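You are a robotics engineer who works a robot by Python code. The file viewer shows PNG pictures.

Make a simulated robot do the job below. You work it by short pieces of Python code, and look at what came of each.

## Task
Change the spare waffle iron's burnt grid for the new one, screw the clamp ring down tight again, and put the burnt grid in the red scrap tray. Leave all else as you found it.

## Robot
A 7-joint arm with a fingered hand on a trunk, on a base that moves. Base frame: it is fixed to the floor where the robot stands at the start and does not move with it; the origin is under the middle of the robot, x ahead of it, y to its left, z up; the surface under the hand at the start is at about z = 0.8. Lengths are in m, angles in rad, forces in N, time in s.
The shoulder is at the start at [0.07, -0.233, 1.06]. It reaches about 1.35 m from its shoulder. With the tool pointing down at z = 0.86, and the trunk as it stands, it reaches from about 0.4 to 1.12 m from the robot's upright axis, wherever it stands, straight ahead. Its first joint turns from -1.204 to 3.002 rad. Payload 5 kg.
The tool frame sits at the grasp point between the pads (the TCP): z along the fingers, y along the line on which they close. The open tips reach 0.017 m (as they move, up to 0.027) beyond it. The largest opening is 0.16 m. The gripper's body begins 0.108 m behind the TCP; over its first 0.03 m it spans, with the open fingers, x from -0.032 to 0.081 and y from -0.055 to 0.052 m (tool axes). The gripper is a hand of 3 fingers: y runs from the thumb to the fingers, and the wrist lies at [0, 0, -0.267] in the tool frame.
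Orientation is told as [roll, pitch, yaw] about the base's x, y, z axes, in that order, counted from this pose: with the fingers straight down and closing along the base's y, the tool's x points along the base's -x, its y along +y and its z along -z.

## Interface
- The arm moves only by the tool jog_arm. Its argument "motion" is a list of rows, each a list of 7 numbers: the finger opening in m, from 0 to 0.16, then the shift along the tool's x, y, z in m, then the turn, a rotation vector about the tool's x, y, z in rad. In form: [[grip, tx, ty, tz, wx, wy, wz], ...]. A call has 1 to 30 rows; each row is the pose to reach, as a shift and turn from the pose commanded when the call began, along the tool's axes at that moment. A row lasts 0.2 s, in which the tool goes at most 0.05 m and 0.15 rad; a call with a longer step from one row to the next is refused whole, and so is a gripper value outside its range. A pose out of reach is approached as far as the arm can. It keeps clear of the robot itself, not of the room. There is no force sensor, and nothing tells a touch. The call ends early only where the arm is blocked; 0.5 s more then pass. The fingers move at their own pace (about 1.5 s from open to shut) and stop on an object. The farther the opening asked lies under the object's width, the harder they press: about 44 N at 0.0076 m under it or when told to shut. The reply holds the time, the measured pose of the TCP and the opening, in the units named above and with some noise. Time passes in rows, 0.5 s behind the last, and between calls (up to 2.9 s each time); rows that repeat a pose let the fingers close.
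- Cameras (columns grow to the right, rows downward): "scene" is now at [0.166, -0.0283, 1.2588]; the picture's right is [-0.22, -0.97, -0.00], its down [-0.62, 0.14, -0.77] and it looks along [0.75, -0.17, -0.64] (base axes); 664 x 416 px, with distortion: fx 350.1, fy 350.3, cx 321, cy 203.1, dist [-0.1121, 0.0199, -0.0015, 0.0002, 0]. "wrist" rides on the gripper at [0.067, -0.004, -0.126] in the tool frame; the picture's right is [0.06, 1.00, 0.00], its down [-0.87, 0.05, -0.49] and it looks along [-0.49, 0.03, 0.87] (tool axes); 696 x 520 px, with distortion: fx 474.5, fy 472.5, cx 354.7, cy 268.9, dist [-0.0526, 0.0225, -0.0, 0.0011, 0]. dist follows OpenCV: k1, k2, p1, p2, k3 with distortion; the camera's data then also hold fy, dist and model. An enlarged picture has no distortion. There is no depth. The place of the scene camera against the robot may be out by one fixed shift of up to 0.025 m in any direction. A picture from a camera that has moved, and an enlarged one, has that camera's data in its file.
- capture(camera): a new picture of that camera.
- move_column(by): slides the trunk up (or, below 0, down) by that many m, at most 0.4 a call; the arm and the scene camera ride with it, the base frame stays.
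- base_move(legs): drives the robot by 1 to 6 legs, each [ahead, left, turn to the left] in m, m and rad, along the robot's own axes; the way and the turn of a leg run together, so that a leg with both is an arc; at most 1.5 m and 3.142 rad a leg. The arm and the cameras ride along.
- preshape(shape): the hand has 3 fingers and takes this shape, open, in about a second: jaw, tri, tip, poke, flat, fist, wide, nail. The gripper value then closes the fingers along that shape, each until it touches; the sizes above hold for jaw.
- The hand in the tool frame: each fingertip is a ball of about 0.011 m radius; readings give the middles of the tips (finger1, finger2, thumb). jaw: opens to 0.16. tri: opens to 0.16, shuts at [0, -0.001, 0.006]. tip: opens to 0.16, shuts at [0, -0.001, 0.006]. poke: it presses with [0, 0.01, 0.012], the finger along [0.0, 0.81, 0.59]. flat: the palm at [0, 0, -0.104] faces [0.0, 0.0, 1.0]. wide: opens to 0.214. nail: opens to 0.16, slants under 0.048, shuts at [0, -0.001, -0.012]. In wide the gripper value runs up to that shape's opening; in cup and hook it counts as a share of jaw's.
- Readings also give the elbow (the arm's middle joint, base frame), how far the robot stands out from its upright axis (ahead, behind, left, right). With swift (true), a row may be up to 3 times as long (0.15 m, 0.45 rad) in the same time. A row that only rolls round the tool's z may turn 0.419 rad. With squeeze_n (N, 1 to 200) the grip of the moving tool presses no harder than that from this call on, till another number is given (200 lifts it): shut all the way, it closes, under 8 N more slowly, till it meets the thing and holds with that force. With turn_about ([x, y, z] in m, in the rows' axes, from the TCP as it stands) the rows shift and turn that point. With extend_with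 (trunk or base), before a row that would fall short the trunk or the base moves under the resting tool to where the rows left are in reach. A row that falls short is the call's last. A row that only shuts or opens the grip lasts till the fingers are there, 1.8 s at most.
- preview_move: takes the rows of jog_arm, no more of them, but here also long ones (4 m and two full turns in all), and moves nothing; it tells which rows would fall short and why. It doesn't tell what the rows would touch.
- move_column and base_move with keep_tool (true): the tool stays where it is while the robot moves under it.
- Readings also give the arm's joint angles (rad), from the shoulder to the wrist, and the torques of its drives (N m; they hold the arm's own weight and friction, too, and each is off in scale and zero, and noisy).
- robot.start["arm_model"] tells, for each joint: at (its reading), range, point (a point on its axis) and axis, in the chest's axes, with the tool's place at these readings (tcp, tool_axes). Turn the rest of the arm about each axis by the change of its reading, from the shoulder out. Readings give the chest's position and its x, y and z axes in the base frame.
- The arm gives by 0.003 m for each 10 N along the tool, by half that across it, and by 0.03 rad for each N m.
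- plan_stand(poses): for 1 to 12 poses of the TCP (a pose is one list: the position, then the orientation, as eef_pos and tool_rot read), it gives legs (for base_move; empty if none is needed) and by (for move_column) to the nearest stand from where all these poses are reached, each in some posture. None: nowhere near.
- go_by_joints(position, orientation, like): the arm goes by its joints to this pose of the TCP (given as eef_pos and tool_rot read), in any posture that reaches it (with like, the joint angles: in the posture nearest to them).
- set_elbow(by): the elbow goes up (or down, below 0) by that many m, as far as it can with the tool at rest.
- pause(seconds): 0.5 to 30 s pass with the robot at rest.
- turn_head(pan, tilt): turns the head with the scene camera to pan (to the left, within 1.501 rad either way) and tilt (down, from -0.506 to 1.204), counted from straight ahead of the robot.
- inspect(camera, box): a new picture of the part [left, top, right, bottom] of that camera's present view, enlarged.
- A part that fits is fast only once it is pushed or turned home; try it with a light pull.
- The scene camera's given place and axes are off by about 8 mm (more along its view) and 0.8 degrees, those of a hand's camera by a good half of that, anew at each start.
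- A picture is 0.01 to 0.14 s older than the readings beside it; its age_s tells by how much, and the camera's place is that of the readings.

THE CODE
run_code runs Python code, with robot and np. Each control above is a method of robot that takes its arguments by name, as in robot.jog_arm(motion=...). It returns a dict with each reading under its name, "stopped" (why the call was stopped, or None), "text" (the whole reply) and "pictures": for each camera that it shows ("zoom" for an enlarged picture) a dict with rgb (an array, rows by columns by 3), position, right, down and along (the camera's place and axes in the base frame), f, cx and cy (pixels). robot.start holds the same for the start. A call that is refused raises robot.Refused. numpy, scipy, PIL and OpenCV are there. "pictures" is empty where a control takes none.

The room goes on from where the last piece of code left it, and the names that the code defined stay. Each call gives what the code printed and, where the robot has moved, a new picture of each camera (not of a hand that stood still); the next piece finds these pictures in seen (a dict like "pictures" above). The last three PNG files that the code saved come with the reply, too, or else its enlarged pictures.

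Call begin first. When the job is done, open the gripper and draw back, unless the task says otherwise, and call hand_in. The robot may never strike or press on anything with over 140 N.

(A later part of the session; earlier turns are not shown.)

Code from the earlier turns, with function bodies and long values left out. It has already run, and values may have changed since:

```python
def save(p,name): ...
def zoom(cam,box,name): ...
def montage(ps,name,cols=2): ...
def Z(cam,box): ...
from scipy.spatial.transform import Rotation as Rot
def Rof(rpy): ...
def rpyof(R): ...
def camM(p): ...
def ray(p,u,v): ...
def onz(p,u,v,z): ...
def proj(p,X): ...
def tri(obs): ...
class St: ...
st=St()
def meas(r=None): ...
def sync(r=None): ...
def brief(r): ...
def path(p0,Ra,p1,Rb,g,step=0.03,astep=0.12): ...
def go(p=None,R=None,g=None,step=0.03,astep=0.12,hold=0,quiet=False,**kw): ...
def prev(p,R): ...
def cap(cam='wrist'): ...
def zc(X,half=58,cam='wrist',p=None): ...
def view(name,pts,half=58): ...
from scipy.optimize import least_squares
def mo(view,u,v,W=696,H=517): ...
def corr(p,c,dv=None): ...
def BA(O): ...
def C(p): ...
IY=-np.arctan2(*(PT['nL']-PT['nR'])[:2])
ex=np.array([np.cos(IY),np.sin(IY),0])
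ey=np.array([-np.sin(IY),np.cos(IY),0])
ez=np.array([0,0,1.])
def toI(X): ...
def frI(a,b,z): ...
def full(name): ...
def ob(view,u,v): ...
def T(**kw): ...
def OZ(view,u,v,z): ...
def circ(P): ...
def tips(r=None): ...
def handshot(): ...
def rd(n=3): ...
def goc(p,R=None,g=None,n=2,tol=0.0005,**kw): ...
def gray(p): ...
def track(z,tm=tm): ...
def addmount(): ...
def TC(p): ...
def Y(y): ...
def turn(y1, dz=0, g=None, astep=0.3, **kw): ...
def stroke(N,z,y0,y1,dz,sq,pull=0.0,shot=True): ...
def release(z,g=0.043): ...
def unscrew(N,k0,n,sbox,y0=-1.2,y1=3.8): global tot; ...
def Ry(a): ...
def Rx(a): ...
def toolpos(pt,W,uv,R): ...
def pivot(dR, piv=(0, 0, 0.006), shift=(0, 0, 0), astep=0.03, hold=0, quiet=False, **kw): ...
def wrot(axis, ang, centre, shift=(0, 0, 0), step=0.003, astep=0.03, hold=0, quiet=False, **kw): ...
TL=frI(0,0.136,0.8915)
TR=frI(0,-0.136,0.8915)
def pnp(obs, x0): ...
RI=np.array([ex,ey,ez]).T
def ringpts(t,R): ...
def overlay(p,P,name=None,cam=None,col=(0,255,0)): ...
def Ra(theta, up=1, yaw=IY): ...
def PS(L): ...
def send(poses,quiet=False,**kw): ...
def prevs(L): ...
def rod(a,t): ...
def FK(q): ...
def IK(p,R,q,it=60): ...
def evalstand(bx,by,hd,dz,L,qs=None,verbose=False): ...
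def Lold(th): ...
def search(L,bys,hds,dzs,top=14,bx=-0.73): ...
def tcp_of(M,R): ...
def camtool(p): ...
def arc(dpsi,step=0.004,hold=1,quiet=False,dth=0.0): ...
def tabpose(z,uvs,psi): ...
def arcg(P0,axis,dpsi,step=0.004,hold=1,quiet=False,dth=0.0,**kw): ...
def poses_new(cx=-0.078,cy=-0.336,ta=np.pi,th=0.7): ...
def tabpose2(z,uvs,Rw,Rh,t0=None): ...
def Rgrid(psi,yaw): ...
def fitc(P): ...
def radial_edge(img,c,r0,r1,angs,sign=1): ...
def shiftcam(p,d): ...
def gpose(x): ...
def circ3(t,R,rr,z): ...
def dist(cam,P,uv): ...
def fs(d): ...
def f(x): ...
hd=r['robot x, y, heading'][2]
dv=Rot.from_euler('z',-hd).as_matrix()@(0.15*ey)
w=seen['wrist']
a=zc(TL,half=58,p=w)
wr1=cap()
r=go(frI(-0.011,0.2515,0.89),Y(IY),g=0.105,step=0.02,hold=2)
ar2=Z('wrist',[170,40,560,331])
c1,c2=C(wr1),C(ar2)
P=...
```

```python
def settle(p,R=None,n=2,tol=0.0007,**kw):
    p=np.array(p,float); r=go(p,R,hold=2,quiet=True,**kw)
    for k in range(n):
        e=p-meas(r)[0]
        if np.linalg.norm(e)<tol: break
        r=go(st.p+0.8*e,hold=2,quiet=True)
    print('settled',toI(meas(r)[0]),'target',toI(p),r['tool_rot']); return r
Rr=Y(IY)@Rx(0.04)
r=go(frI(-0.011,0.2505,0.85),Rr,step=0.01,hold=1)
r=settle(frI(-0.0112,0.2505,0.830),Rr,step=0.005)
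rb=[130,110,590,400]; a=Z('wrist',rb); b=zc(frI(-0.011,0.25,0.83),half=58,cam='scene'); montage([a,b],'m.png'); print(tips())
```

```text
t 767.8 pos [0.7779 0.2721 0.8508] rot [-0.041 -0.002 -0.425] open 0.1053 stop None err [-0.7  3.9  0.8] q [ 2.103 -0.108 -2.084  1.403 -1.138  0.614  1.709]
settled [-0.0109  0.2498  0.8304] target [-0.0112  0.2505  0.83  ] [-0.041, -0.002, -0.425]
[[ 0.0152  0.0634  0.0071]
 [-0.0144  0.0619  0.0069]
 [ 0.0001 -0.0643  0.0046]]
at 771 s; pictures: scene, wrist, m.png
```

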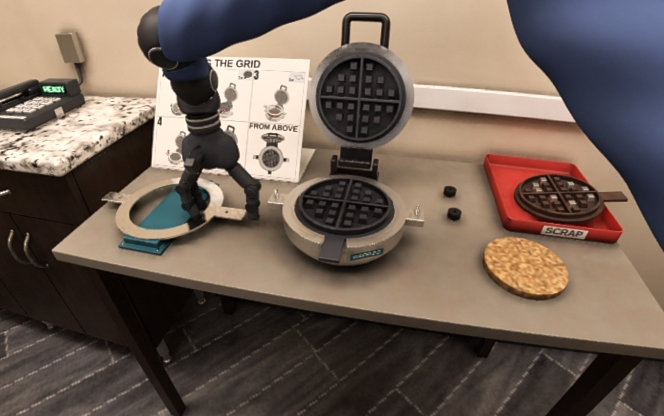

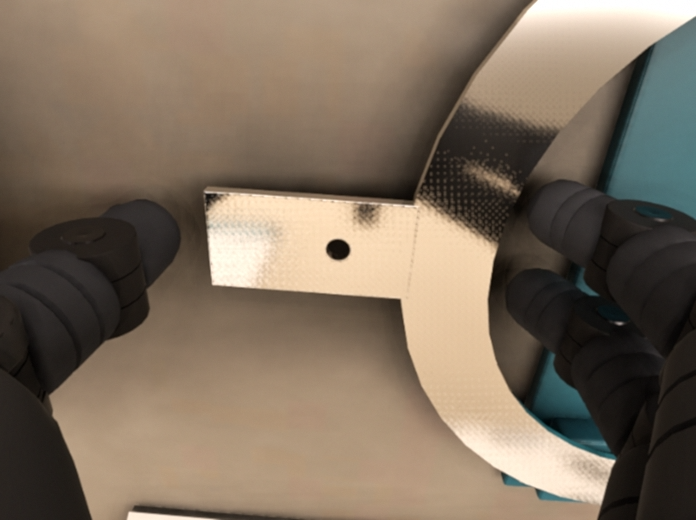

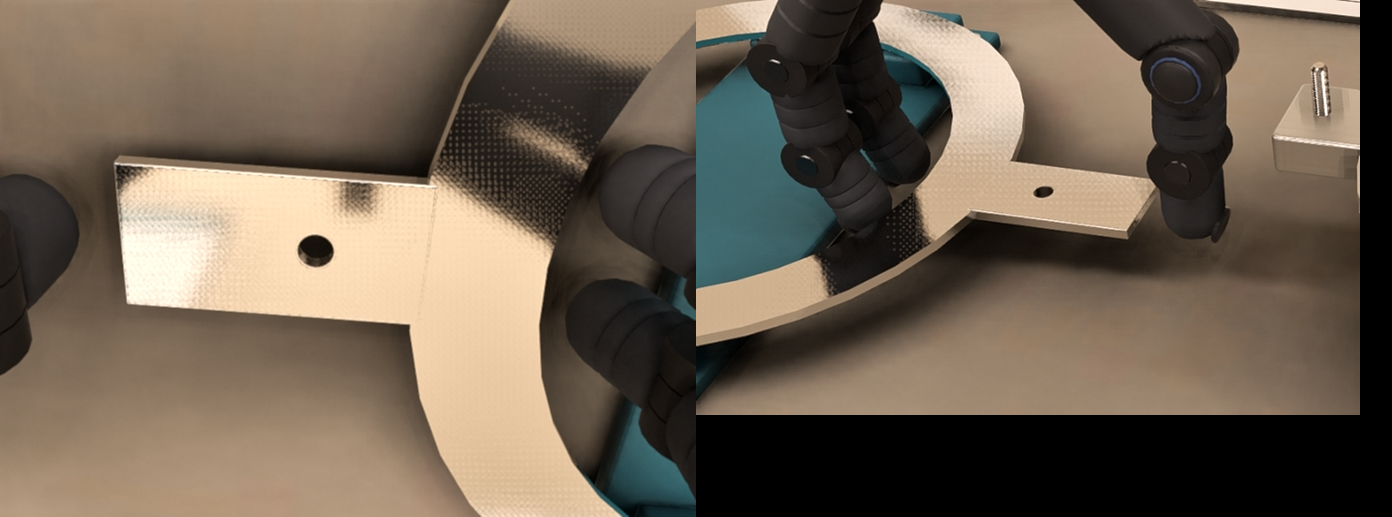

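```python
c3=C(a)
for nm,u2,u3 in [('hole',(292,267),(315.5,251)),('ear f',(119,190),(116,163)),('ear b',(125,320),(128,303)),('root f',(394,206),(436,187)),('root b',(376,335),(410,324))]:
    X,res=tri([(c2,*u2),(c3,*u3)]); print(nm,toI(X),res,toI(onz(c3,*u3,0.828)))
m,Rm_=meas()
for t_ in ([0.015,0.055,0.0062],[0,-0.055,0.0047]): print(toI(m+Rm_@np.array(t_)))
```

```text
hole [-0.0084  0.2454  0.8201] [0.0003 0.0003] [-0.0125  0.2454  0.828 ]
ear f [-0.0257  0.2052  0.823 ] [0.0007 0.0007] [-0.0282  0.2065  0.828 ]
ear b [0.0067 0.2048 0.8228] [0.0005 0.0005] [0.0032 0.2062 0.828 ]
root f [-0.0242  0.2691  0.818 ] [0. 0.] [-0.0281  0.2677  0.828 ]
root b [0.0087 0.2676 0.8193] [0.0002 0.0002] [0.0032 0.2663 0.828 ]
[-0.026   0.3045  0.8219]
[-0.0108  0.1946  0.828 ]
at 771 s; pictures: none, as the robot has not moved
```

```python
r=go(st.p+[0,0,-0.0017]+0.0005*ey,hold=2); print(toI(meas()[0]))
r=go(g=0.0,squeeze_n=8); r=go(g=0.0,squeeze_n=20,hold=2); print(tips())
sbr=[90,150,270,263]
a1=Z('wrist',rb); b1=Z('scene',sbr)
r=go(st.p+[0,0,0.010],step=0.002,hold=2); print(tips())
a=Z('wrist',rb); b=Z('scene',sbr); montage([a1,b1,a,b],'m.png')
```

```text
t 771.7 pos [0.7792 0.2695 0.83  ] rot [-0.041 -0.002 -0.425] open 0.1053 stop None err [1.9 4.3 0. ] q [ 2.077 -0.101 -2.086  1.412 -1.131  0.585  1.716]
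[-0.011   0.2519  0.83  ]
t 773.6 pos [0.7785 0.2695 0.8303] rot [-0.041 -0.002 -0.425] open 0.0826 stop None err [1.2 4.3 0.3] q [ 2.077 -0.103 -2.087  1.412 -1.131  0.585  1.714]
t 774.4 pos [0.7786 0.2679 0.8287] rot [-0.045  0.    -0.427] open 0.0804 stop None err [ 1.3  2.7 -1.3] q [ 2.077 -0.105 -2.089  1.408 -1.133  0.586  1.712]
[[ 0.0155  0.0497  0.0069]
 [-0.0155  0.0503  0.0063]
 [-0.0006 -0.0538  0.0046]]
t 775.9 pos [0.7771 0.269  0.841 ] rot [-0.048 -0.001 -0.425] open 0.0805 stop None err [-0.2  3.8  1. ] q [ 2.098 -0.11  -2.096  1.407 -1.133  0.611  1.712]
[[ 0.0155  0.0497  0.0069]
 [-0.0155  0.0503  0.0063]
 [-0.0006 -0.0538  0.0046]]
at 776 s; pictures: scene, wrist, m.png
```

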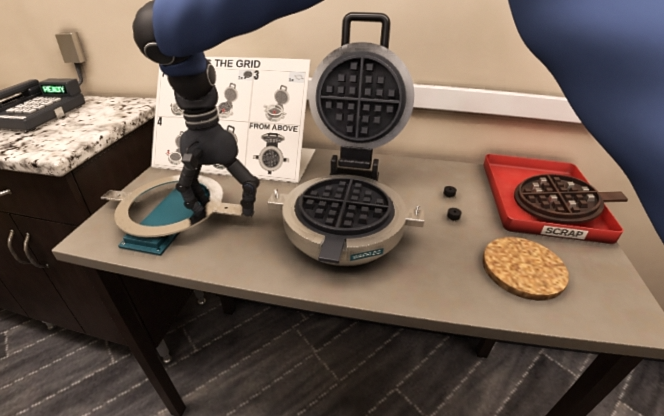

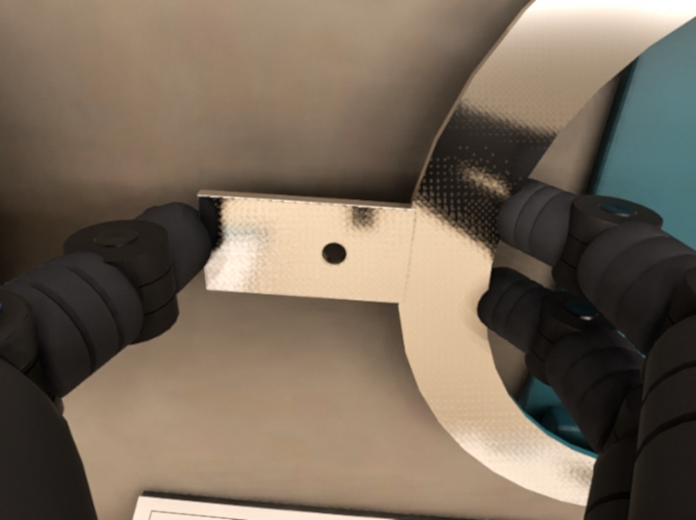

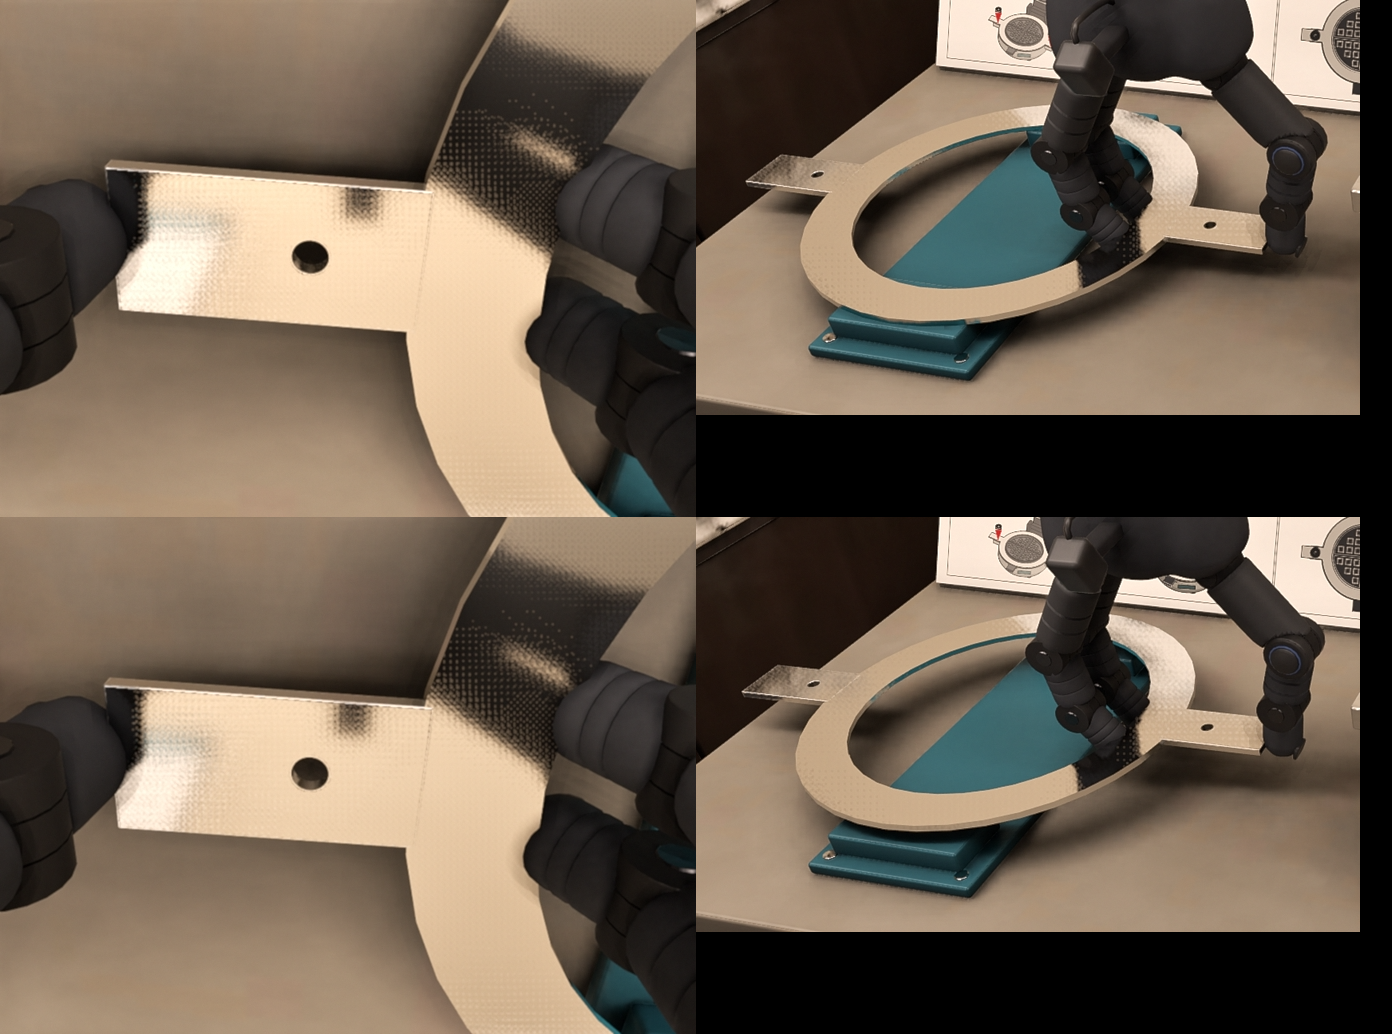

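```python
r=go(st.p+[0,0,0.04],step=0.006,hold=1); a1=Z('wrist',rb); print(tips())
r=go(frI(-0.011,0.245,0.925),step=0.006,hold=2); print(tips())
a=Z('wrist',rb); b=Z('scene',[70,110,290,248]); montage([a1,a,b],'m.png')
```

```text
t 777.7 pos [0.7788 0.2679 0.8804] rot [-0.043  0.004 -0.425] open 0.0805 stop None err [1.5 2.7 0.4] q [ 2.135 -0.101 -2.073  1.391 -1.166  0.653  1.684]
[[ 0.0155  0.0497  0.0069]
 [-0.0155  0.0503  0.0063]
 [-0.0006 -0.0538  0.0046]]
t 779.8 pos [0.7769 0.2663 0.9242] rot [-0.043  0.004 -0.425] open 0.0805 stop None err [ 0.6  3.1 -0.8] q [ 2.19  -0.103 -2.073  1.374 -1.185  0.716  1.658]
[[ 0.0155  0.0497  0.0069]
 [-0.0155  0.0503  0.0063]
 [-0.0006 -0.0538  0.0046]]
at 780 s; pictures: scene, wrist, m.png
```

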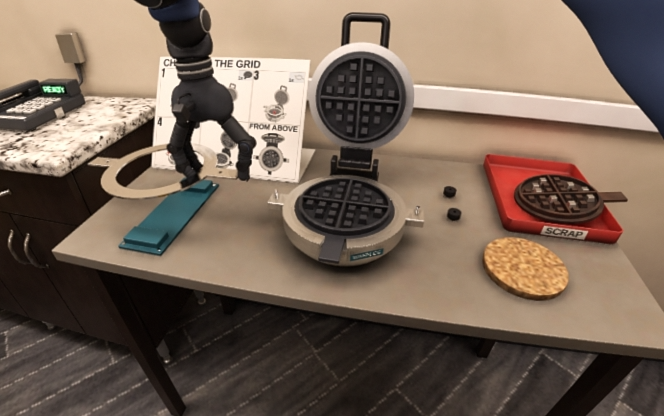

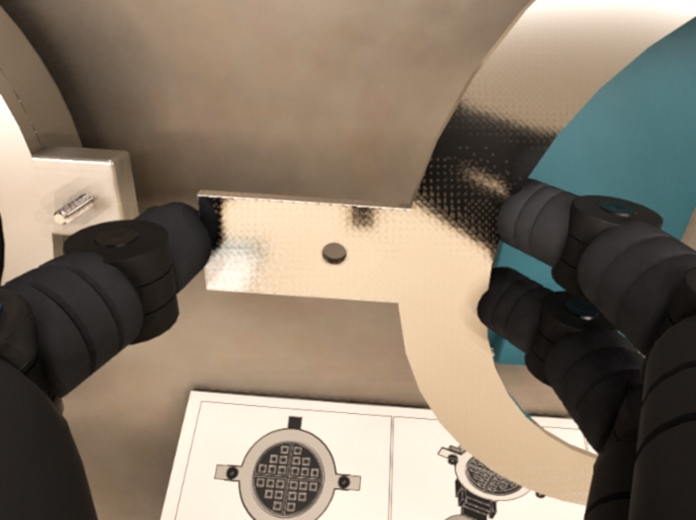

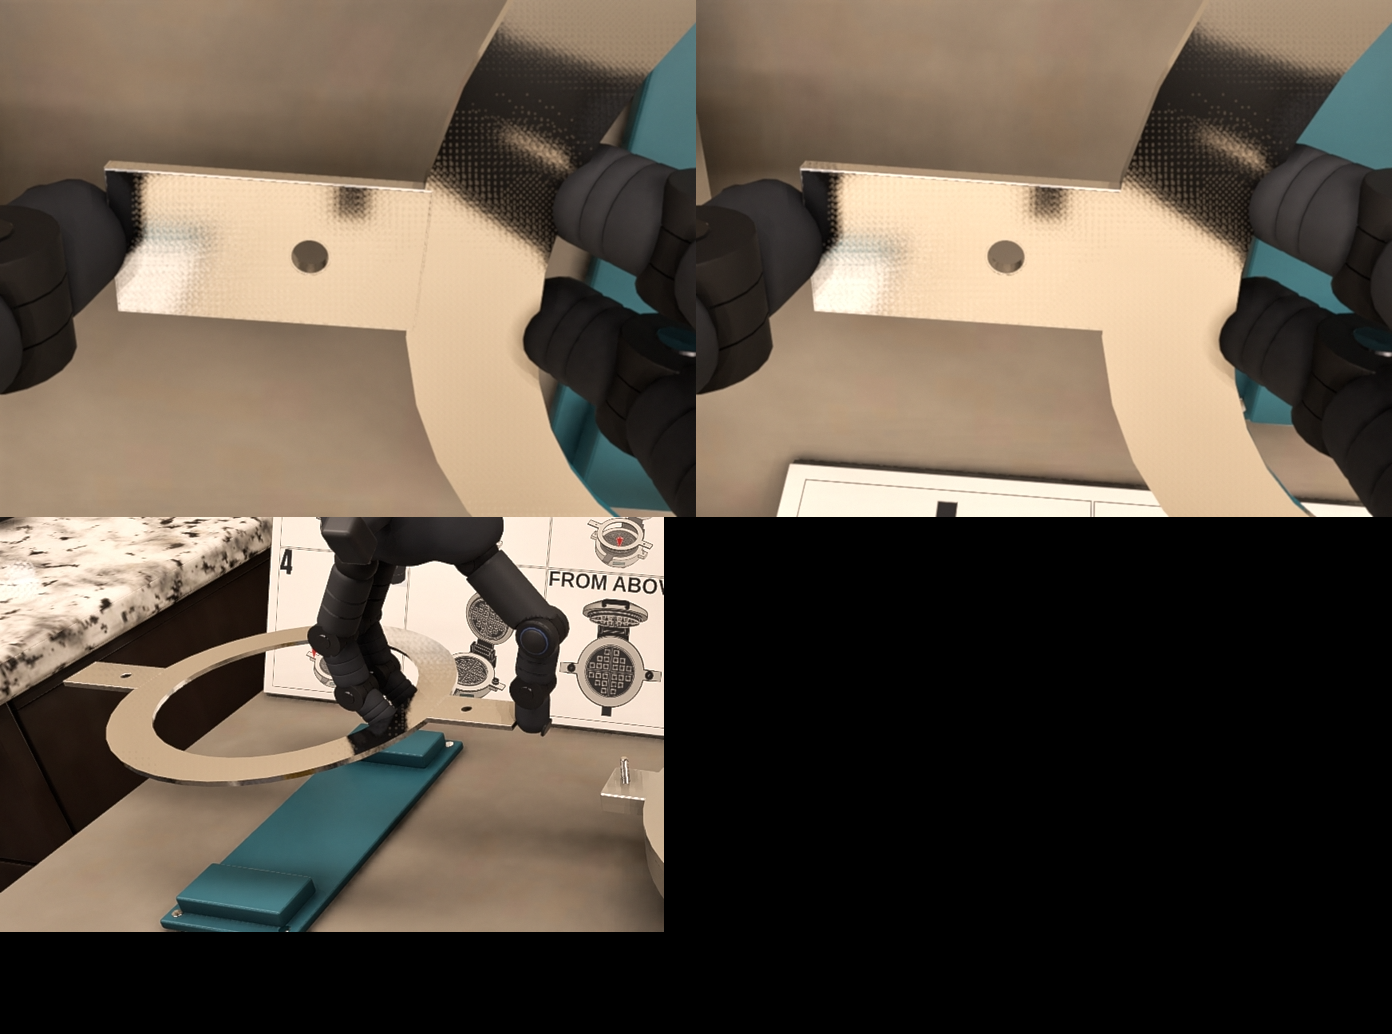

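```python
r=go(frI(-0.012,0.05,0.927),step=0.008,hold=1); a1=Z('wrist',rb); print(tips())
r=go(frI(-0.008,-0.157,0.927),step=0.008,hold=2); print(tips())
a=Z('wrist',rb); sbi=[255,140,445,259]; b=Z('scene',sbi); w=cap()
montage([a1,overlay(a,[TR],cam=C(a)),b],'m.png')
```

```text
t 785.2 pos [0.6956 0.087  0.9257] rot [-0.043  0.004 -0.425] open 0.0804 stop None err [ 0.9  0.9 -1.3] q [ 2.253  0.237 -2.084  1.752 -1.176  0.593  1.663]
[[ 0.0155  0.0497  0.0069]
 [-0.0155  0.0503  0.0063]
 [-0.0006 -0.0538  0.0046]]
t 791.1 pos [ 0.6122 -0.1004  0.9269] rot [-0.043  0.004 -0.425] open 0.0804 stop None err [-0.5  3.6 -0.1] q [ 2.37   0.55  -2.224  1.976 -1.194  0.532  1.508]
[[ 0.0155  0.0497  0.0069]
 [-0.0155  0.0503  0.0063]
 [-0.0006 -0.0538  0.0046]]
at 791 s; pictures: scene, wrist, m.png
```

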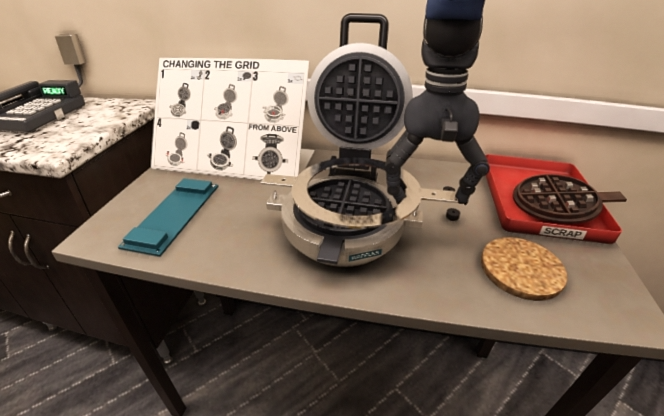

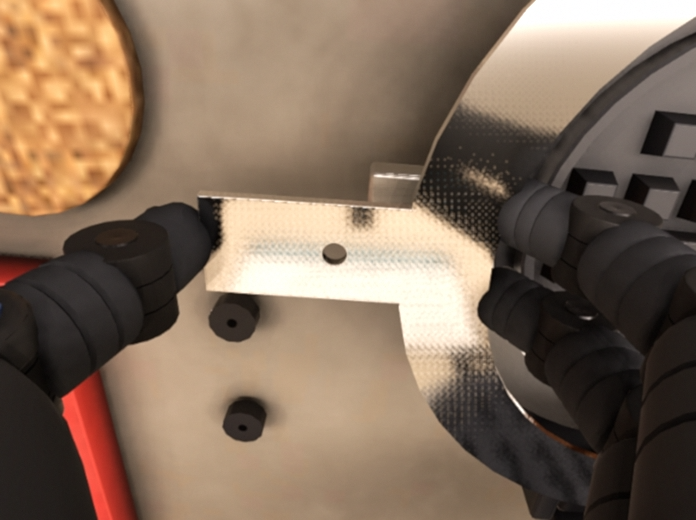

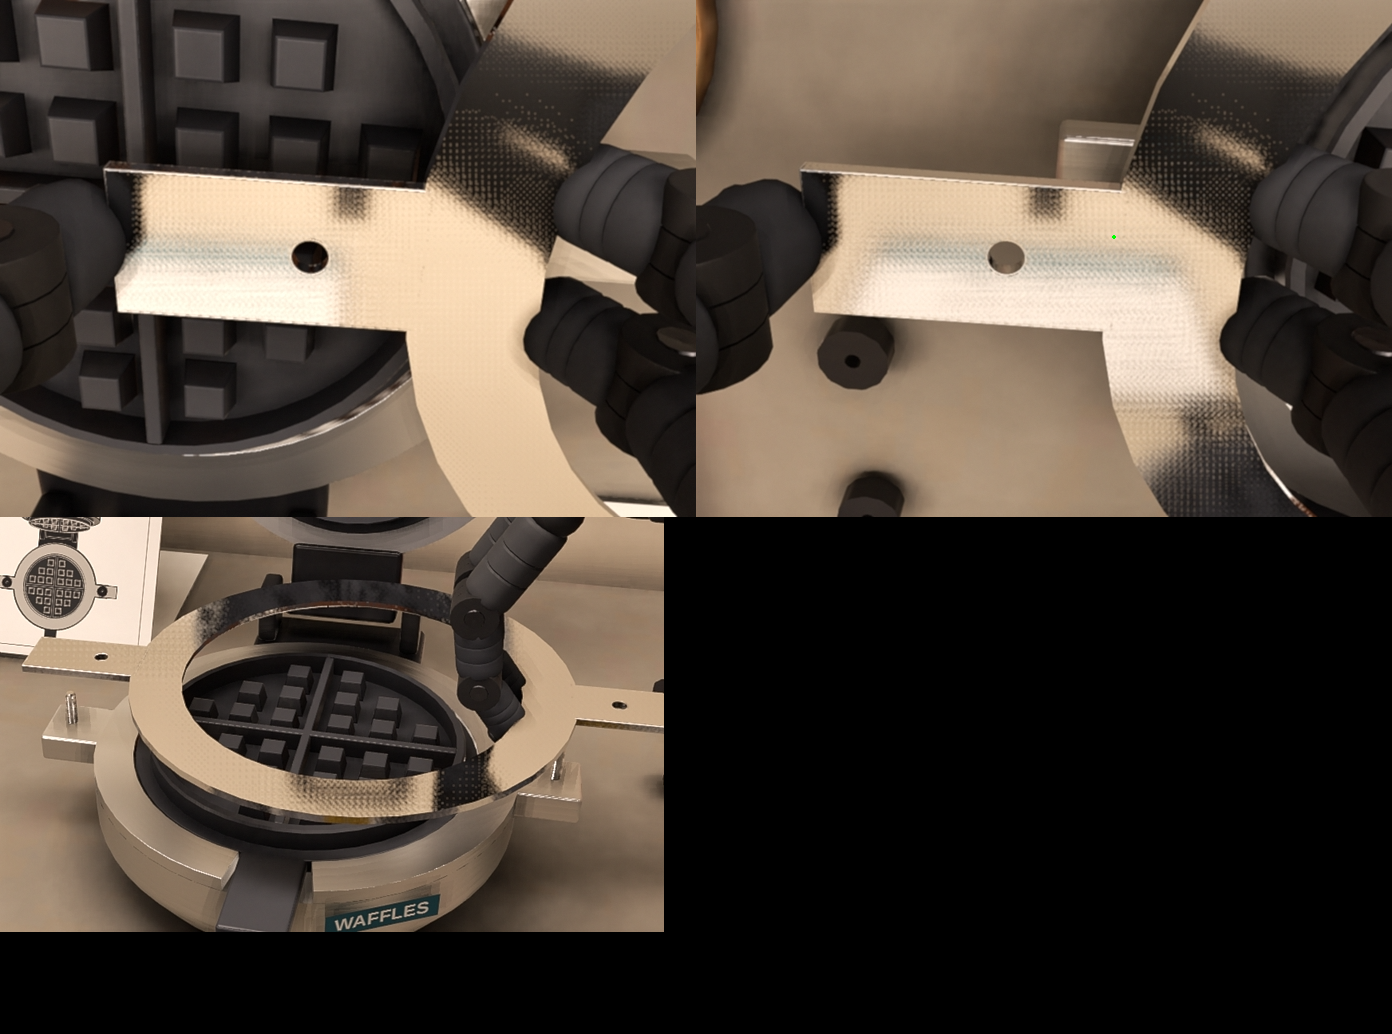

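```python
print('lug corner by wrist',toI(onz(C(a),366,124,0.871)))
def calS(p,ob):
    def fs(d): q=shiftcam(p,d); return np.concatenate([proj(q,X)[0]-uv for X,uv in ob])
    s_=least_squares(fs,np.zeros(3),x_scale=.001); print('cal',s_.x.round(4),s_.fun.round(1)); return s_.x
dS=calS(b,[(TL,(71,177)),(frI(0,0,0.8828),(305,219)),(frI(-0.018,-0.150,0.871),(581,283)),(frI(-0.018,0.150,0.871),(43,222))])
def ringfit(a,uva,b,uvb,dS,t0):
    mA=[(0,-0.136,0),(-0.016,-0.176,0),(0.016,-0.176,0),(-0.016,-0.1149,0),(0.016,-0.1149,0)]
    mB=[(0,0.136,0),(0,-0.136,0),(0.016,0.176,0),(-0.016,0.176,0)]
    obs=[(C(a),m_,uv,0.5) for m_,uv in zip(mA,uva) if uv is not None]+[(shiftcam(b,dS),m_,uv,1) for m_,uv in zip(mB,uvb) if uv is not None]
    t,R,res=pnp(obs,(t0,RI)); print(res)
    print('far hole',toI(t+R@[0,0.136,0]),'near hole',toI(t+R@[0,-0.136,0]),'zyx',Rot.from_matrix(RI.T@R).as_euler('ZYX').round(4)); return t,R
uva=[(310.5,257),(105,170),(118,311),(426,189),(407,331)]
t,R=ringfit(a,uva,b,[(101,140),(619,188),(41,120),(22,150)],dS,frI(-0.008,-0.025,0.925))
print(toI(meas()[0]))
# wrist only
obs=[(C(a),m_,uv,1) for m_,uv in zip([(0,-0.136,0),(-0.016,-0.176,0),(0.016,-0.176,0),(-0.016,-0.1149,0),(0.016,-0.1149,0)],uva)]
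t1,R1,res=pnp(obs,(t,R)); print(res,toI(t1+R1@[0,0.136,0]),toI(t1+R1@[0,-0.136,0]),Rot.from_matrix(RI.T@R1).as_euler('ZYX').round(4))
G=np.vstack([circ3(t,R,0.116,0)[::6],circ3(t,R,0.0875,0)[::6]])
montage([overlay(w,G,cam=C(w)),overlay(b,G,cam=shiftcam(b,dS))],'m.png')
```

```text
lug corner by wrist [-0.0217 -0.1508  0.871 ]
cal [ 0.0111  0.0026 -0.0182] [ 1.4 -0.7  1.  -2.2 -1.2  4.5 -1.1 -1.8]
[ 0.6  0.7 -2.9 -0.5 -0.4  1.9  1.1  0.   1.9  0.9  0.5  1.  -0.4  4.5  0.2 -0.  -0.3 -1.2]
far hole [-0.0141  0.1118  0.9263] near hole [-0.011  -0.1602  0.9281] zyx [ 0.0114  0.0061 -0.0066]
[-0.0099 -0.1539  0.9269]
[ 0.8  0.2 -0.7 -1.5  0.9  1.1 -0.7  0.9 -0.1 -0.6] [-0.0091  0.1115  0.9184] [-0.0096 -0.1605  0.9248] [-0.0015 -0.0024 -0.0236]
at 791 s; pictures: m.png
```

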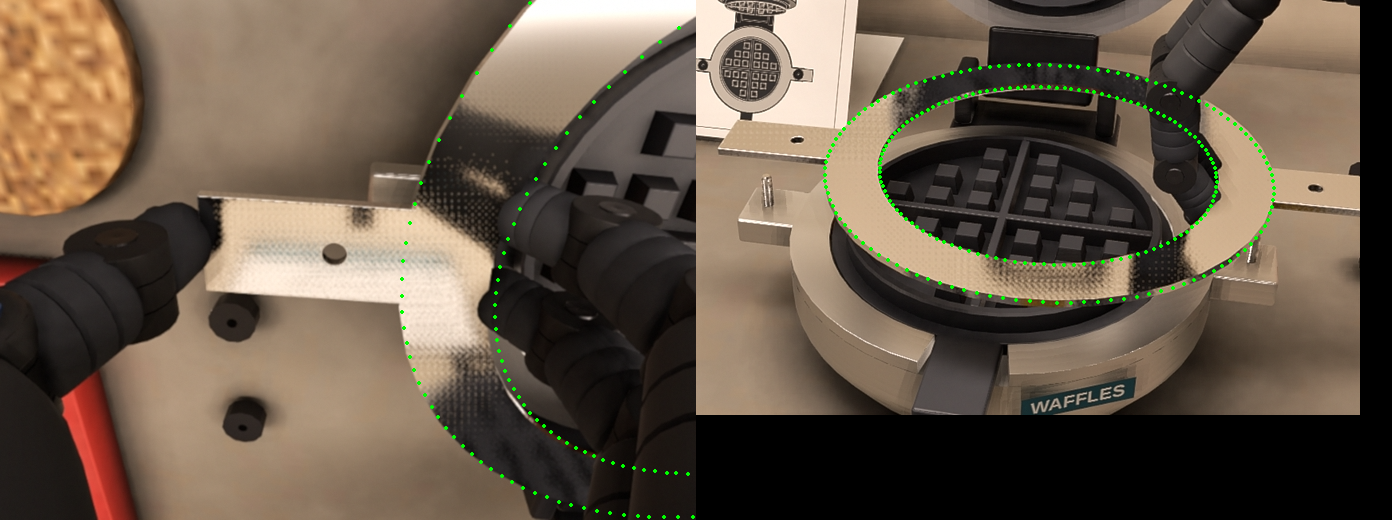

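```python
r=go(st.p+0.006*ex-0.003*ey-0.008*ez,step=0.003,hold=1)
r=settle(frI(-0.0025,-0.156,0.905),step=0.003)
a=Z('wrist',rb); b=Z('scene',sbi); bl=Z('scene',[250,165,330,215]); br=Z('scene',[380,180,460,230])
montage([a,b,bl,br],'m.png'); print(tips())
```

```text
t 792.2 pos [ 0.6183 -0.1062  0.9209] rot [-0.043  0.005 -0.425] open 0.0804 stop None err [1.4 3.  1.9] q [ 2.358  0.552 -2.231  1.965 -1.192  0.524  1.496]
settled [-0.0035 -0.1563  0.9037] target [-0.0025 -0.156   0.905 ] [-0.043, 0.004, -0.425]
[[ 0.0155  0.0497  0.0069]
 [-0.0155  0.0503  0.0063]
 [-0.0006 -0.0538  0.0046]]
at 795 s; pictures: scene, wrist, m.png
```

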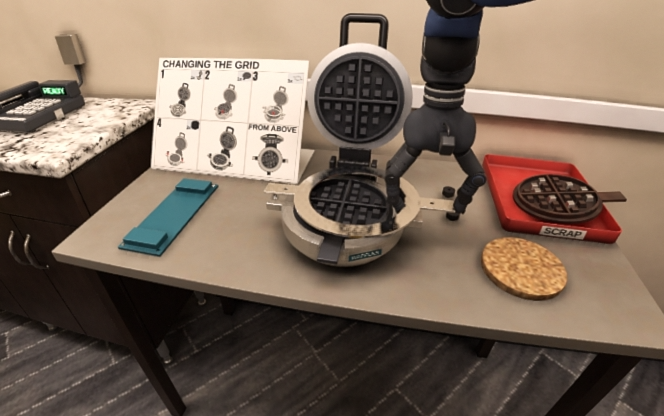

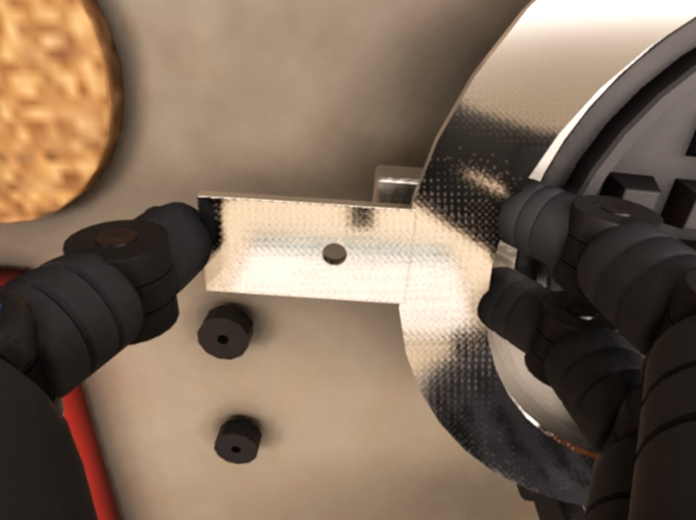

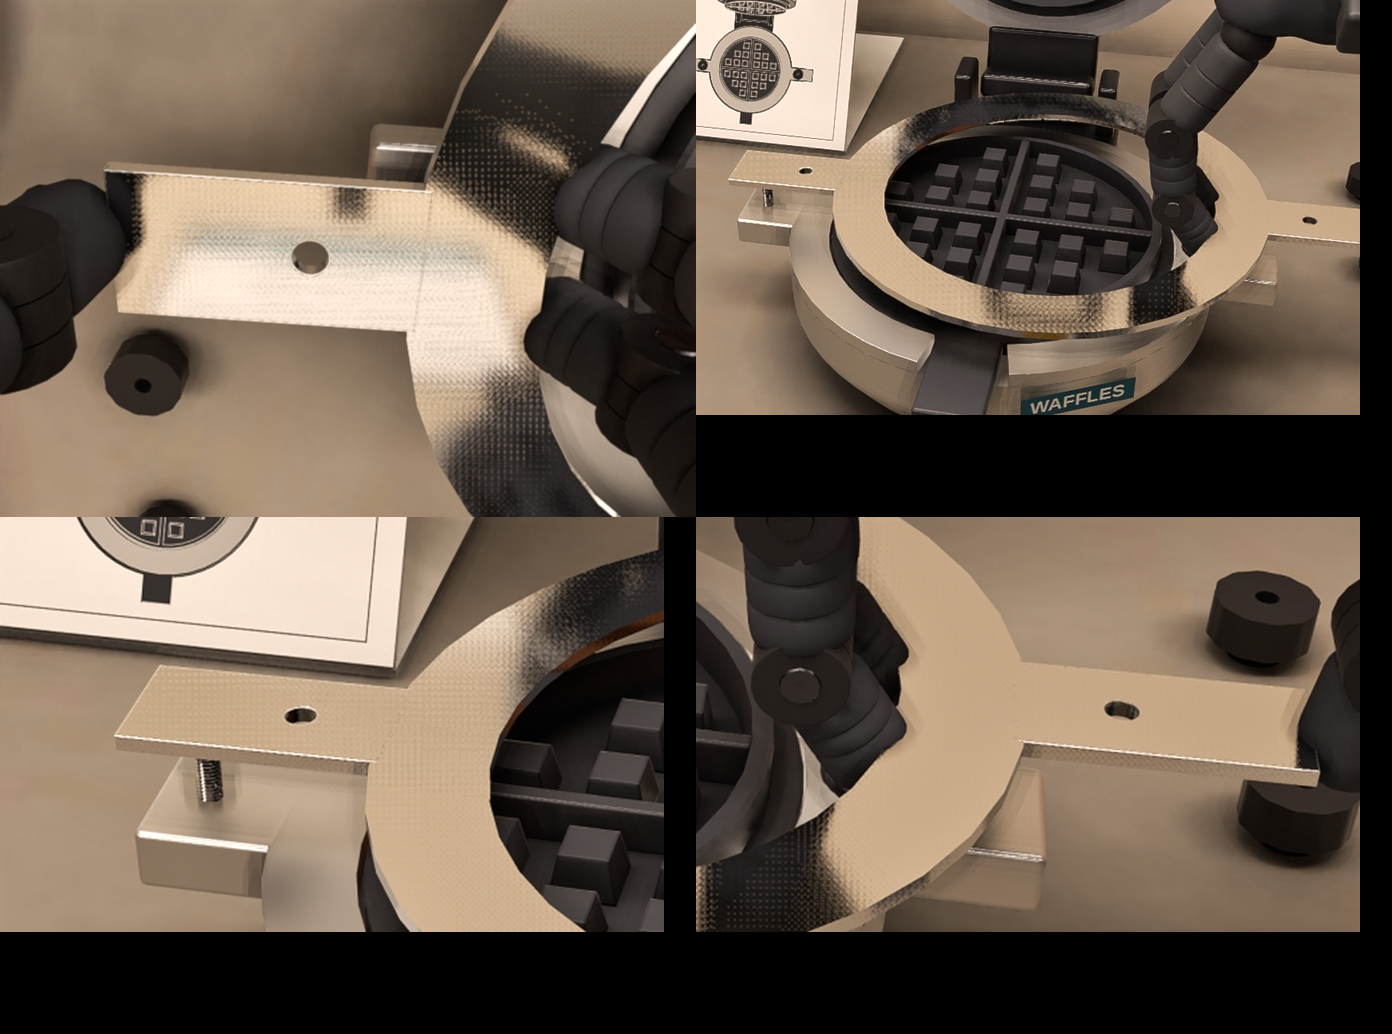

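```python
b_hi,bl_hi=b,bl
r=go(st.p-0.005*ez+0.001*ex,step=0.0015,hold=3); print(toI(meas()[0]),tips())
a=Z('wrist',rb); b=Z('scene',sbi); bl=Z('scene',[250,165,330,215]); br=Z('scene',[380,180,460,230])
montage([a,b,bl,br],'m.png')
```

```text
t 796.6 pos [ 0.6185 -0.1049  0.898 ] rot [-0.043  0.004 -0.425] open 0.0804 stop None err [-0.7  3.6 -0.3] q [ 2.327  0.553 -2.229  1.972 -1.182  0.49   1.508]
[-0.0023 -0.1554  0.898 ] [[ 0.0155  0.0497  0.0069]
 [-0.0155  0.0503  0.0063]
 [-0.0006 -0.0538  0.0046]]
at 797 s; pictures: scene, wrist, m.png
```

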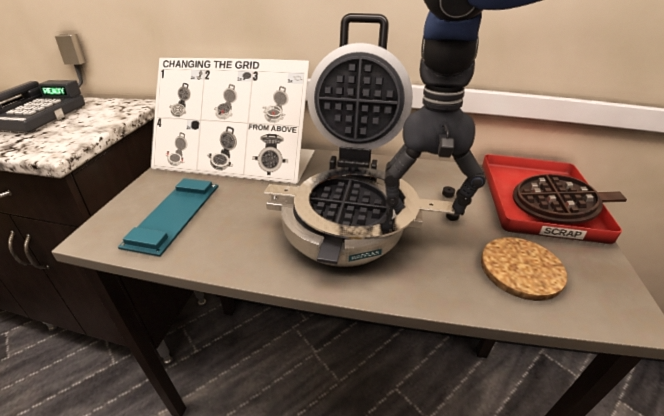

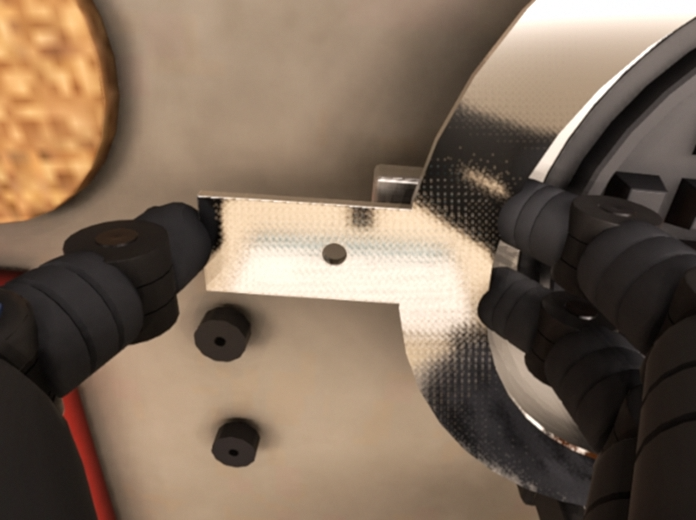

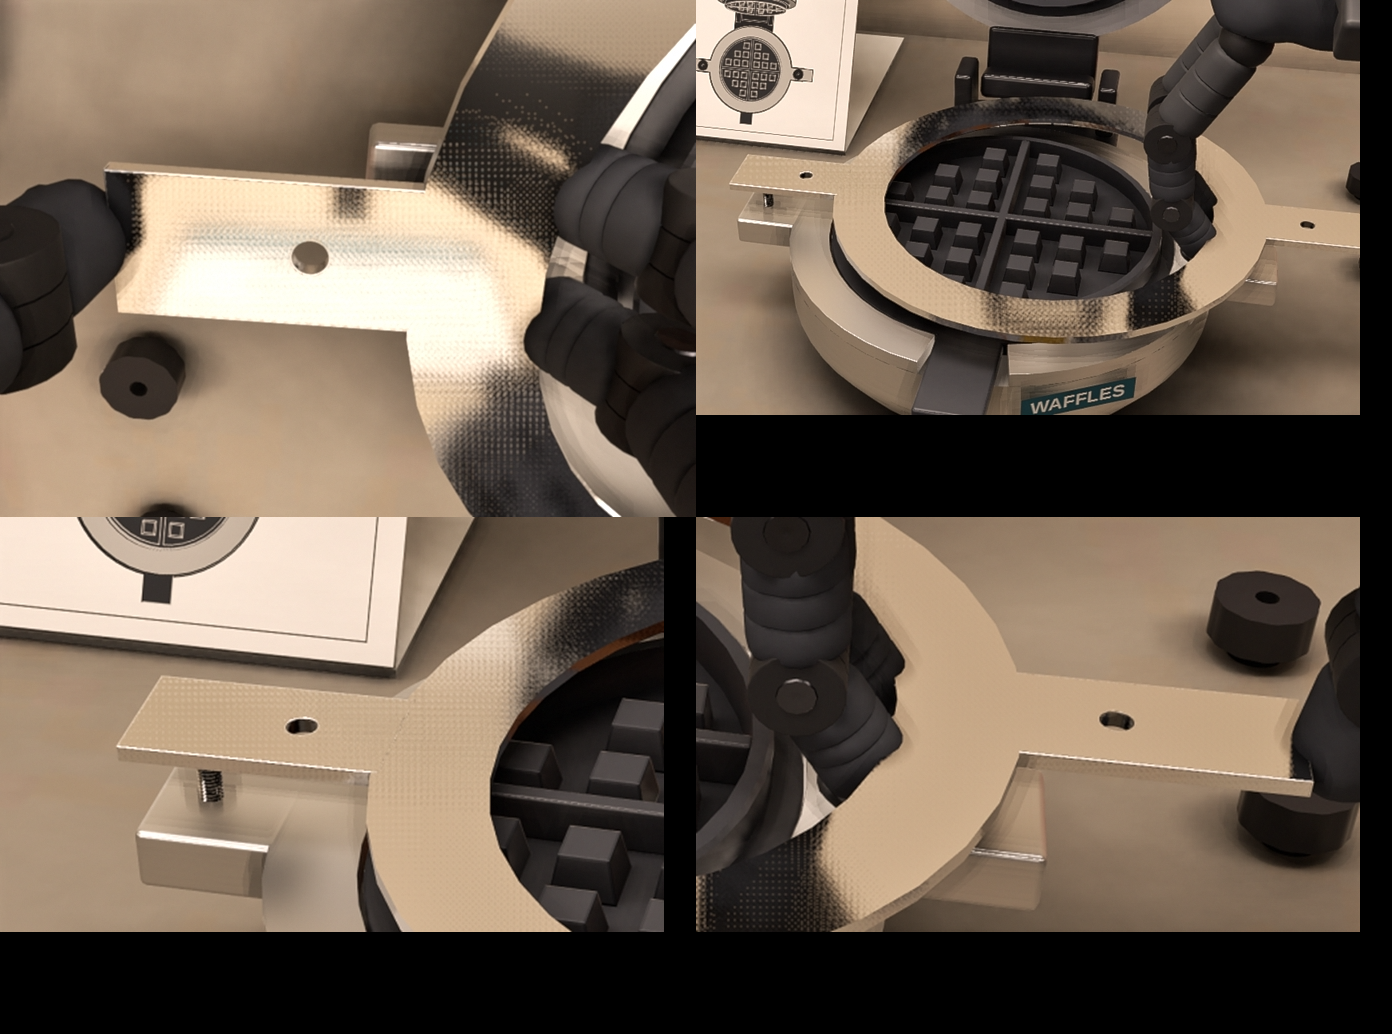

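```python
def fs(x):
    d=x[:3]; hw,ln=x[3],x[4]
    ob=[(shiftcam(b,d),TL,(71,177),1),(shiftcam(b,d),frI(0,0,0.8828),(305.5,219),1),(shiftcam(br,d),frI(-hw,-ln,0.871),(1047-696,857-517),0.5),(shiftcam(bl,d),frI(-hw,ln,0.871),(136,836-517),0.5),(shiftcam(bl,d),frI(-0.002,0.136,0.871),(210,801-517),0.3)]
    return np.concatenate([(proj(q,X)[0]-uv)*w_ for q,X,uv,w_ in ob])
s_=least_squares(fs,[0,0,0,0.02,0.15],x_scale=.001); print(s_.x.round(4),s_.fun.round(1)); dS=s_.x[:3]
for z_ in (0.8955,0.897):
    print(z_,'far',toI(onz(shiftcam(bl,dS),302,726-517,z_)),'near',toI(onz(shiftcam(br,dS),1117-696,721-517,z_)))
obs=[(C(a),m_,uv,1) for m_,uv in zip([(0,-0.136,0),(-0.016,-0.176,0),(0.016,-0.176,0),(-0.016,-0.1149,0),(0.016,-0.1149,0)],uva)]
t1,R1,res=pnp(obs,(frI(0,-0.025,0.896),RI)); print(toI(t1+R1@[0,0.136,0]),toI(t1+R1@[0,-0.136,0]))
print('lug corner by wrist',toI(onz(C(a),368,124,0.871)))
```

```text
[ 0.0145  0.0016 -0.02    0.0149  0.1502] [-0.3  0.1  0.3 -1.2 -0.5  3.   0.3 -3.3  0.3  1.7]
0.8955 far [0.0004 0.1125 0.8955] near [ 0.0087 -0.1624  0.8955]
0.897 far [-0.0018  0.1117  0.897 ] near [ 0.0064 -0.162   0.897 ]
[-0.0008  0.1121  0.8912] [-0.0015 -0.1599  0.8972]
lug corner by wrist [-0.0218 -0.1502  0.871 ]
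at 797 s; pictures: none, as the robot has not moved
```

```python
r=go(st.p+0.008*ez,step=0.002,hold=1,quiet=True)
r=go(st.p+0.0238*ey-0.0005*ex,step=0.003,hold=3); print(toI(meas()[0]),tips())
hb=[290,205,400,287]
a=Z('wrist',hb); b=Z('scene',sbi); bl=Z('scene',[250,165,330,215]); br=Z('scene',[380,180,460,230])
montage([a,b,bl,br],'m.png')
```

```text
t 800.0 pos [ 0.6271 -0.0832  0.9064] rot [-0.043  0.004 -0.425] open 0.0805 stop None err [-1.5  3.5  0.1] q [ 2.328  0.515 -2.218  1.955 -1.169  0.511  1.532]
[-0.0035 -0.1321  0.9064] [[ 0.0155  0.0497  0.0069]
 [-0.0155  0.0503  0.0063]
 [-0.0006 -0.0538  0.0046]]
at 800 s; pictures: scene, wrist, m.png
```

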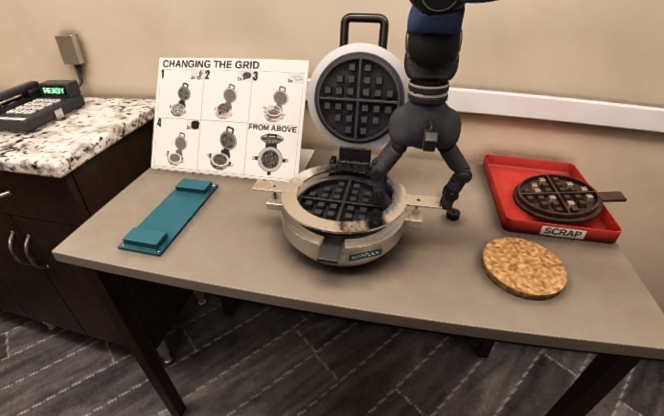

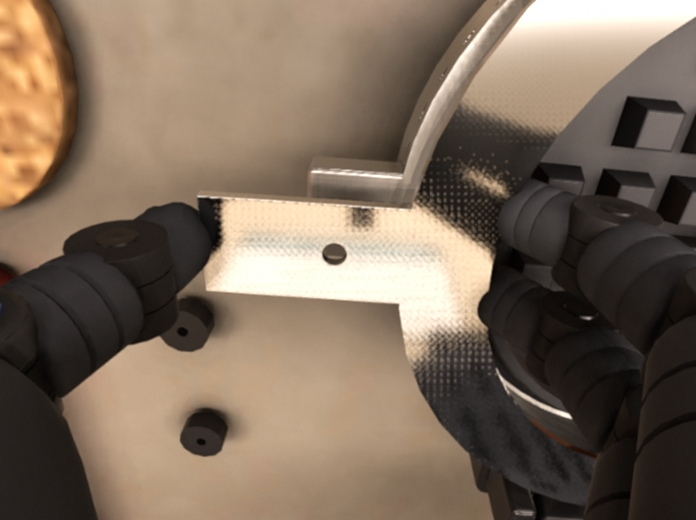

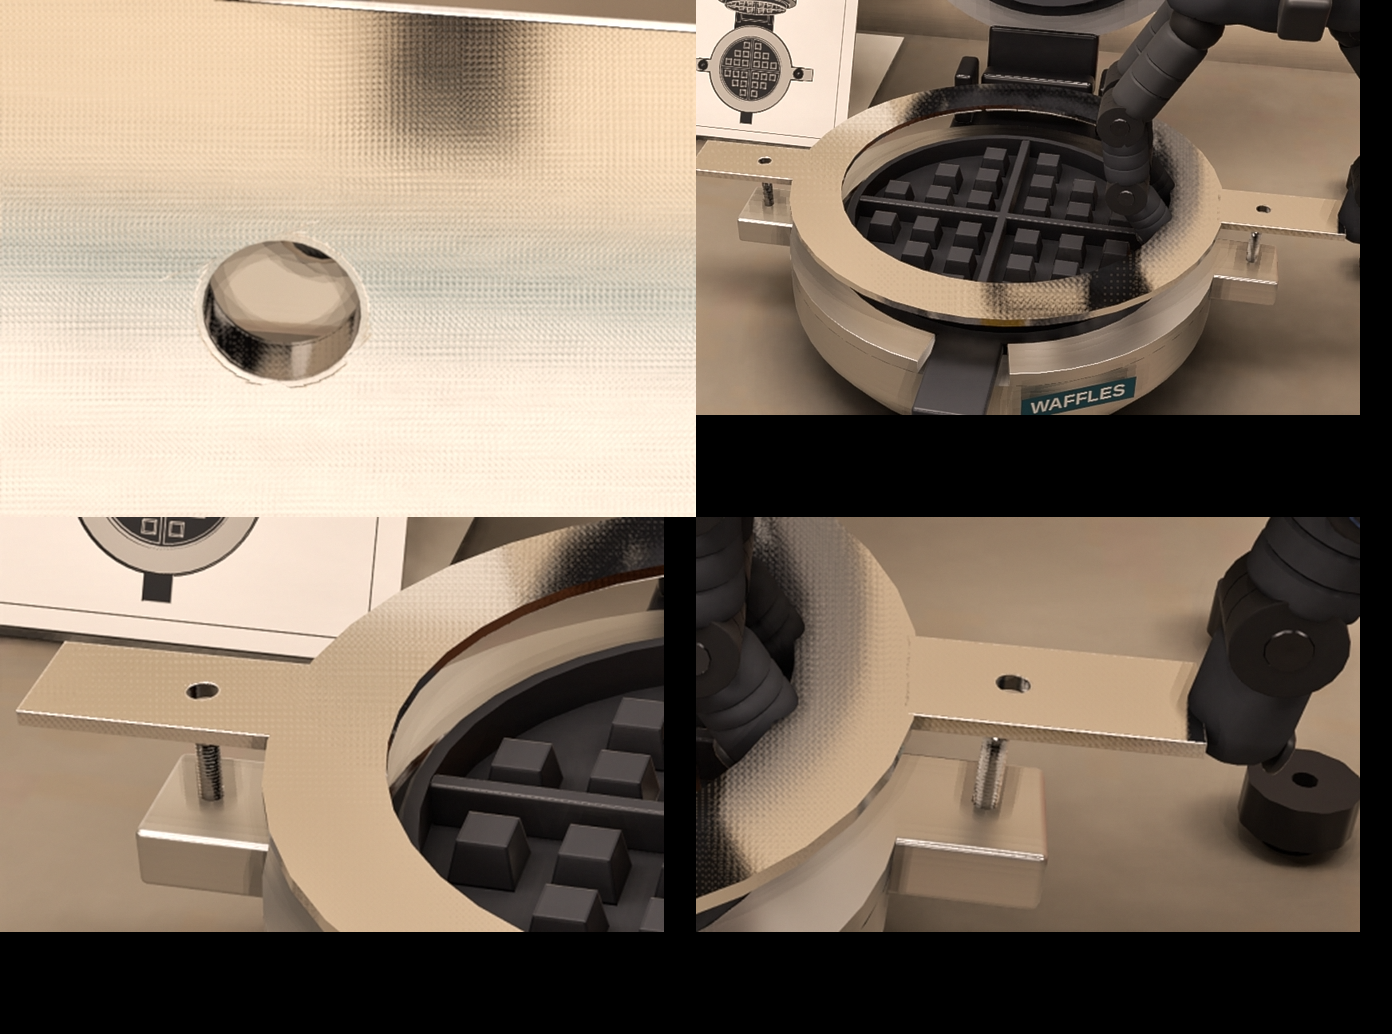

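```python
def loc(p,X,uv,uv2,z):
    q=shiftcam(p,dS); o=X-onz(q,*uv,X[2]); return toI(onz(q,*uv2,z)+o)
TLb=TL-0.0205*ez; TRb=TR-0.0205*ez
for z_ in (0.902,0.904,0.906):
    print(z_,'far',loc(bl,TLb,(211,279),(202,174),z_),'near',loc(br,TRb,(289,286),(317.5,167),z_),loc(br,TR,(300,220),(317.5,167),z_))
print('tip check',loc(br,TRb,(289,286),(300,220),0.8915))
ca=C(a); print('hole wrist',toI(onz(ca,283,310,0.904)),'stud rear edge',toI(onz(ca,320,259,0.8905)))
save(overlay(a,[TR,TR+0.003*ex-0.001*ez],cam=ca),'m.png')
```

```text
0.902 far [-0.0017  0.1351  0.902 ] near [ 0.0038 -0.1377  0.902 ] [ 0.0065 -0.1383  0.902 ]
0.904 far [-0.0048  0.1339  0.904 ] near [ 0.0007 -0.1374  0.904 ] [ 0.0034 -0.138   0.904 ]
0.906 far [-0.0078  0.1327  0.906 ] near [-0.0024 -0.137   0.906 ] [ 0.0004 -0.1376  0.906 ]
tip check [-0.0027 -0.1354  0.8915]
hole wrist [-0.0011 -0.1358  0.904 ] stud rear edge [ 0.0027 -0.1347  0.8905]
Traceback (most recent call last):
  File "code139", line 9, in <module>
    save(overlay(a,[TR,TR+0.003*ex-0.001*ez],cam=ca),'m.png')
    ~~~~^^^^^^^^^^^^^^^^^^^^^^^^^^^^^^^^^^^^^^^^^^^^^^^^^^^^^
  File "code1", line 4, in save
    def save(p,name): Image.fromarray(p['rgb']).save(name)
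                                      ~^^^^^^^
IndexError: only integers, slices (`:`), ellipsis (`...`), numpy.newaxis (`None`) and integer or boolean arrays are valid indices
at 800 s; pictures: none, as the robot has not moved
```

```python
r=go(st.p+0.0013*ey+0.0005*ex,hold=1,quiet=True)
PF=frI(0,-0.077,0.901)
r=wrot(ex,-0.025,PF,astep=0.008,hold=2)
LB=[255,175,305,213]; RB=[390,190,440,228]
b1=Z('scene',LB); c1=Z('scene',RB)
r=wrot(ex,-0.02,PF,astep=0.006,hold=2)
b2=Z('scene',LB); c2=Z('scene',RB); montage([b1,c1,b2,c2],'m.png'); print(toI(meas()[0]),tips())
```

```text
t 801.9 pos [ 0.6299 -0.082   0.9086] rot [-0.066  0.002 -0.426] open 0.0805 stop None err [0.2 3.6 0.9] q [ 2.328  0.494 -2.22   1.944 -1.185  0.517  1.532]
t 803.1 pos [ 0.6287 -0.0817  0.9096] rot [-0.09  -0.003 -0.427] open 0.0805 stop None err [-1.   3.7  0.8] q [ 2.332  0.476 -2.224  1.939 -1.201  0.52   1.532]
[-0.0026 -0.1301  0.9096] [[ 0.0155  0.0497  0.0069]
 [-0.0155  0.0503  0.0063]
 [-0.0006 -0.0538  0.0046]]
at 803 s; pictures: scene, wrist, m.png
```

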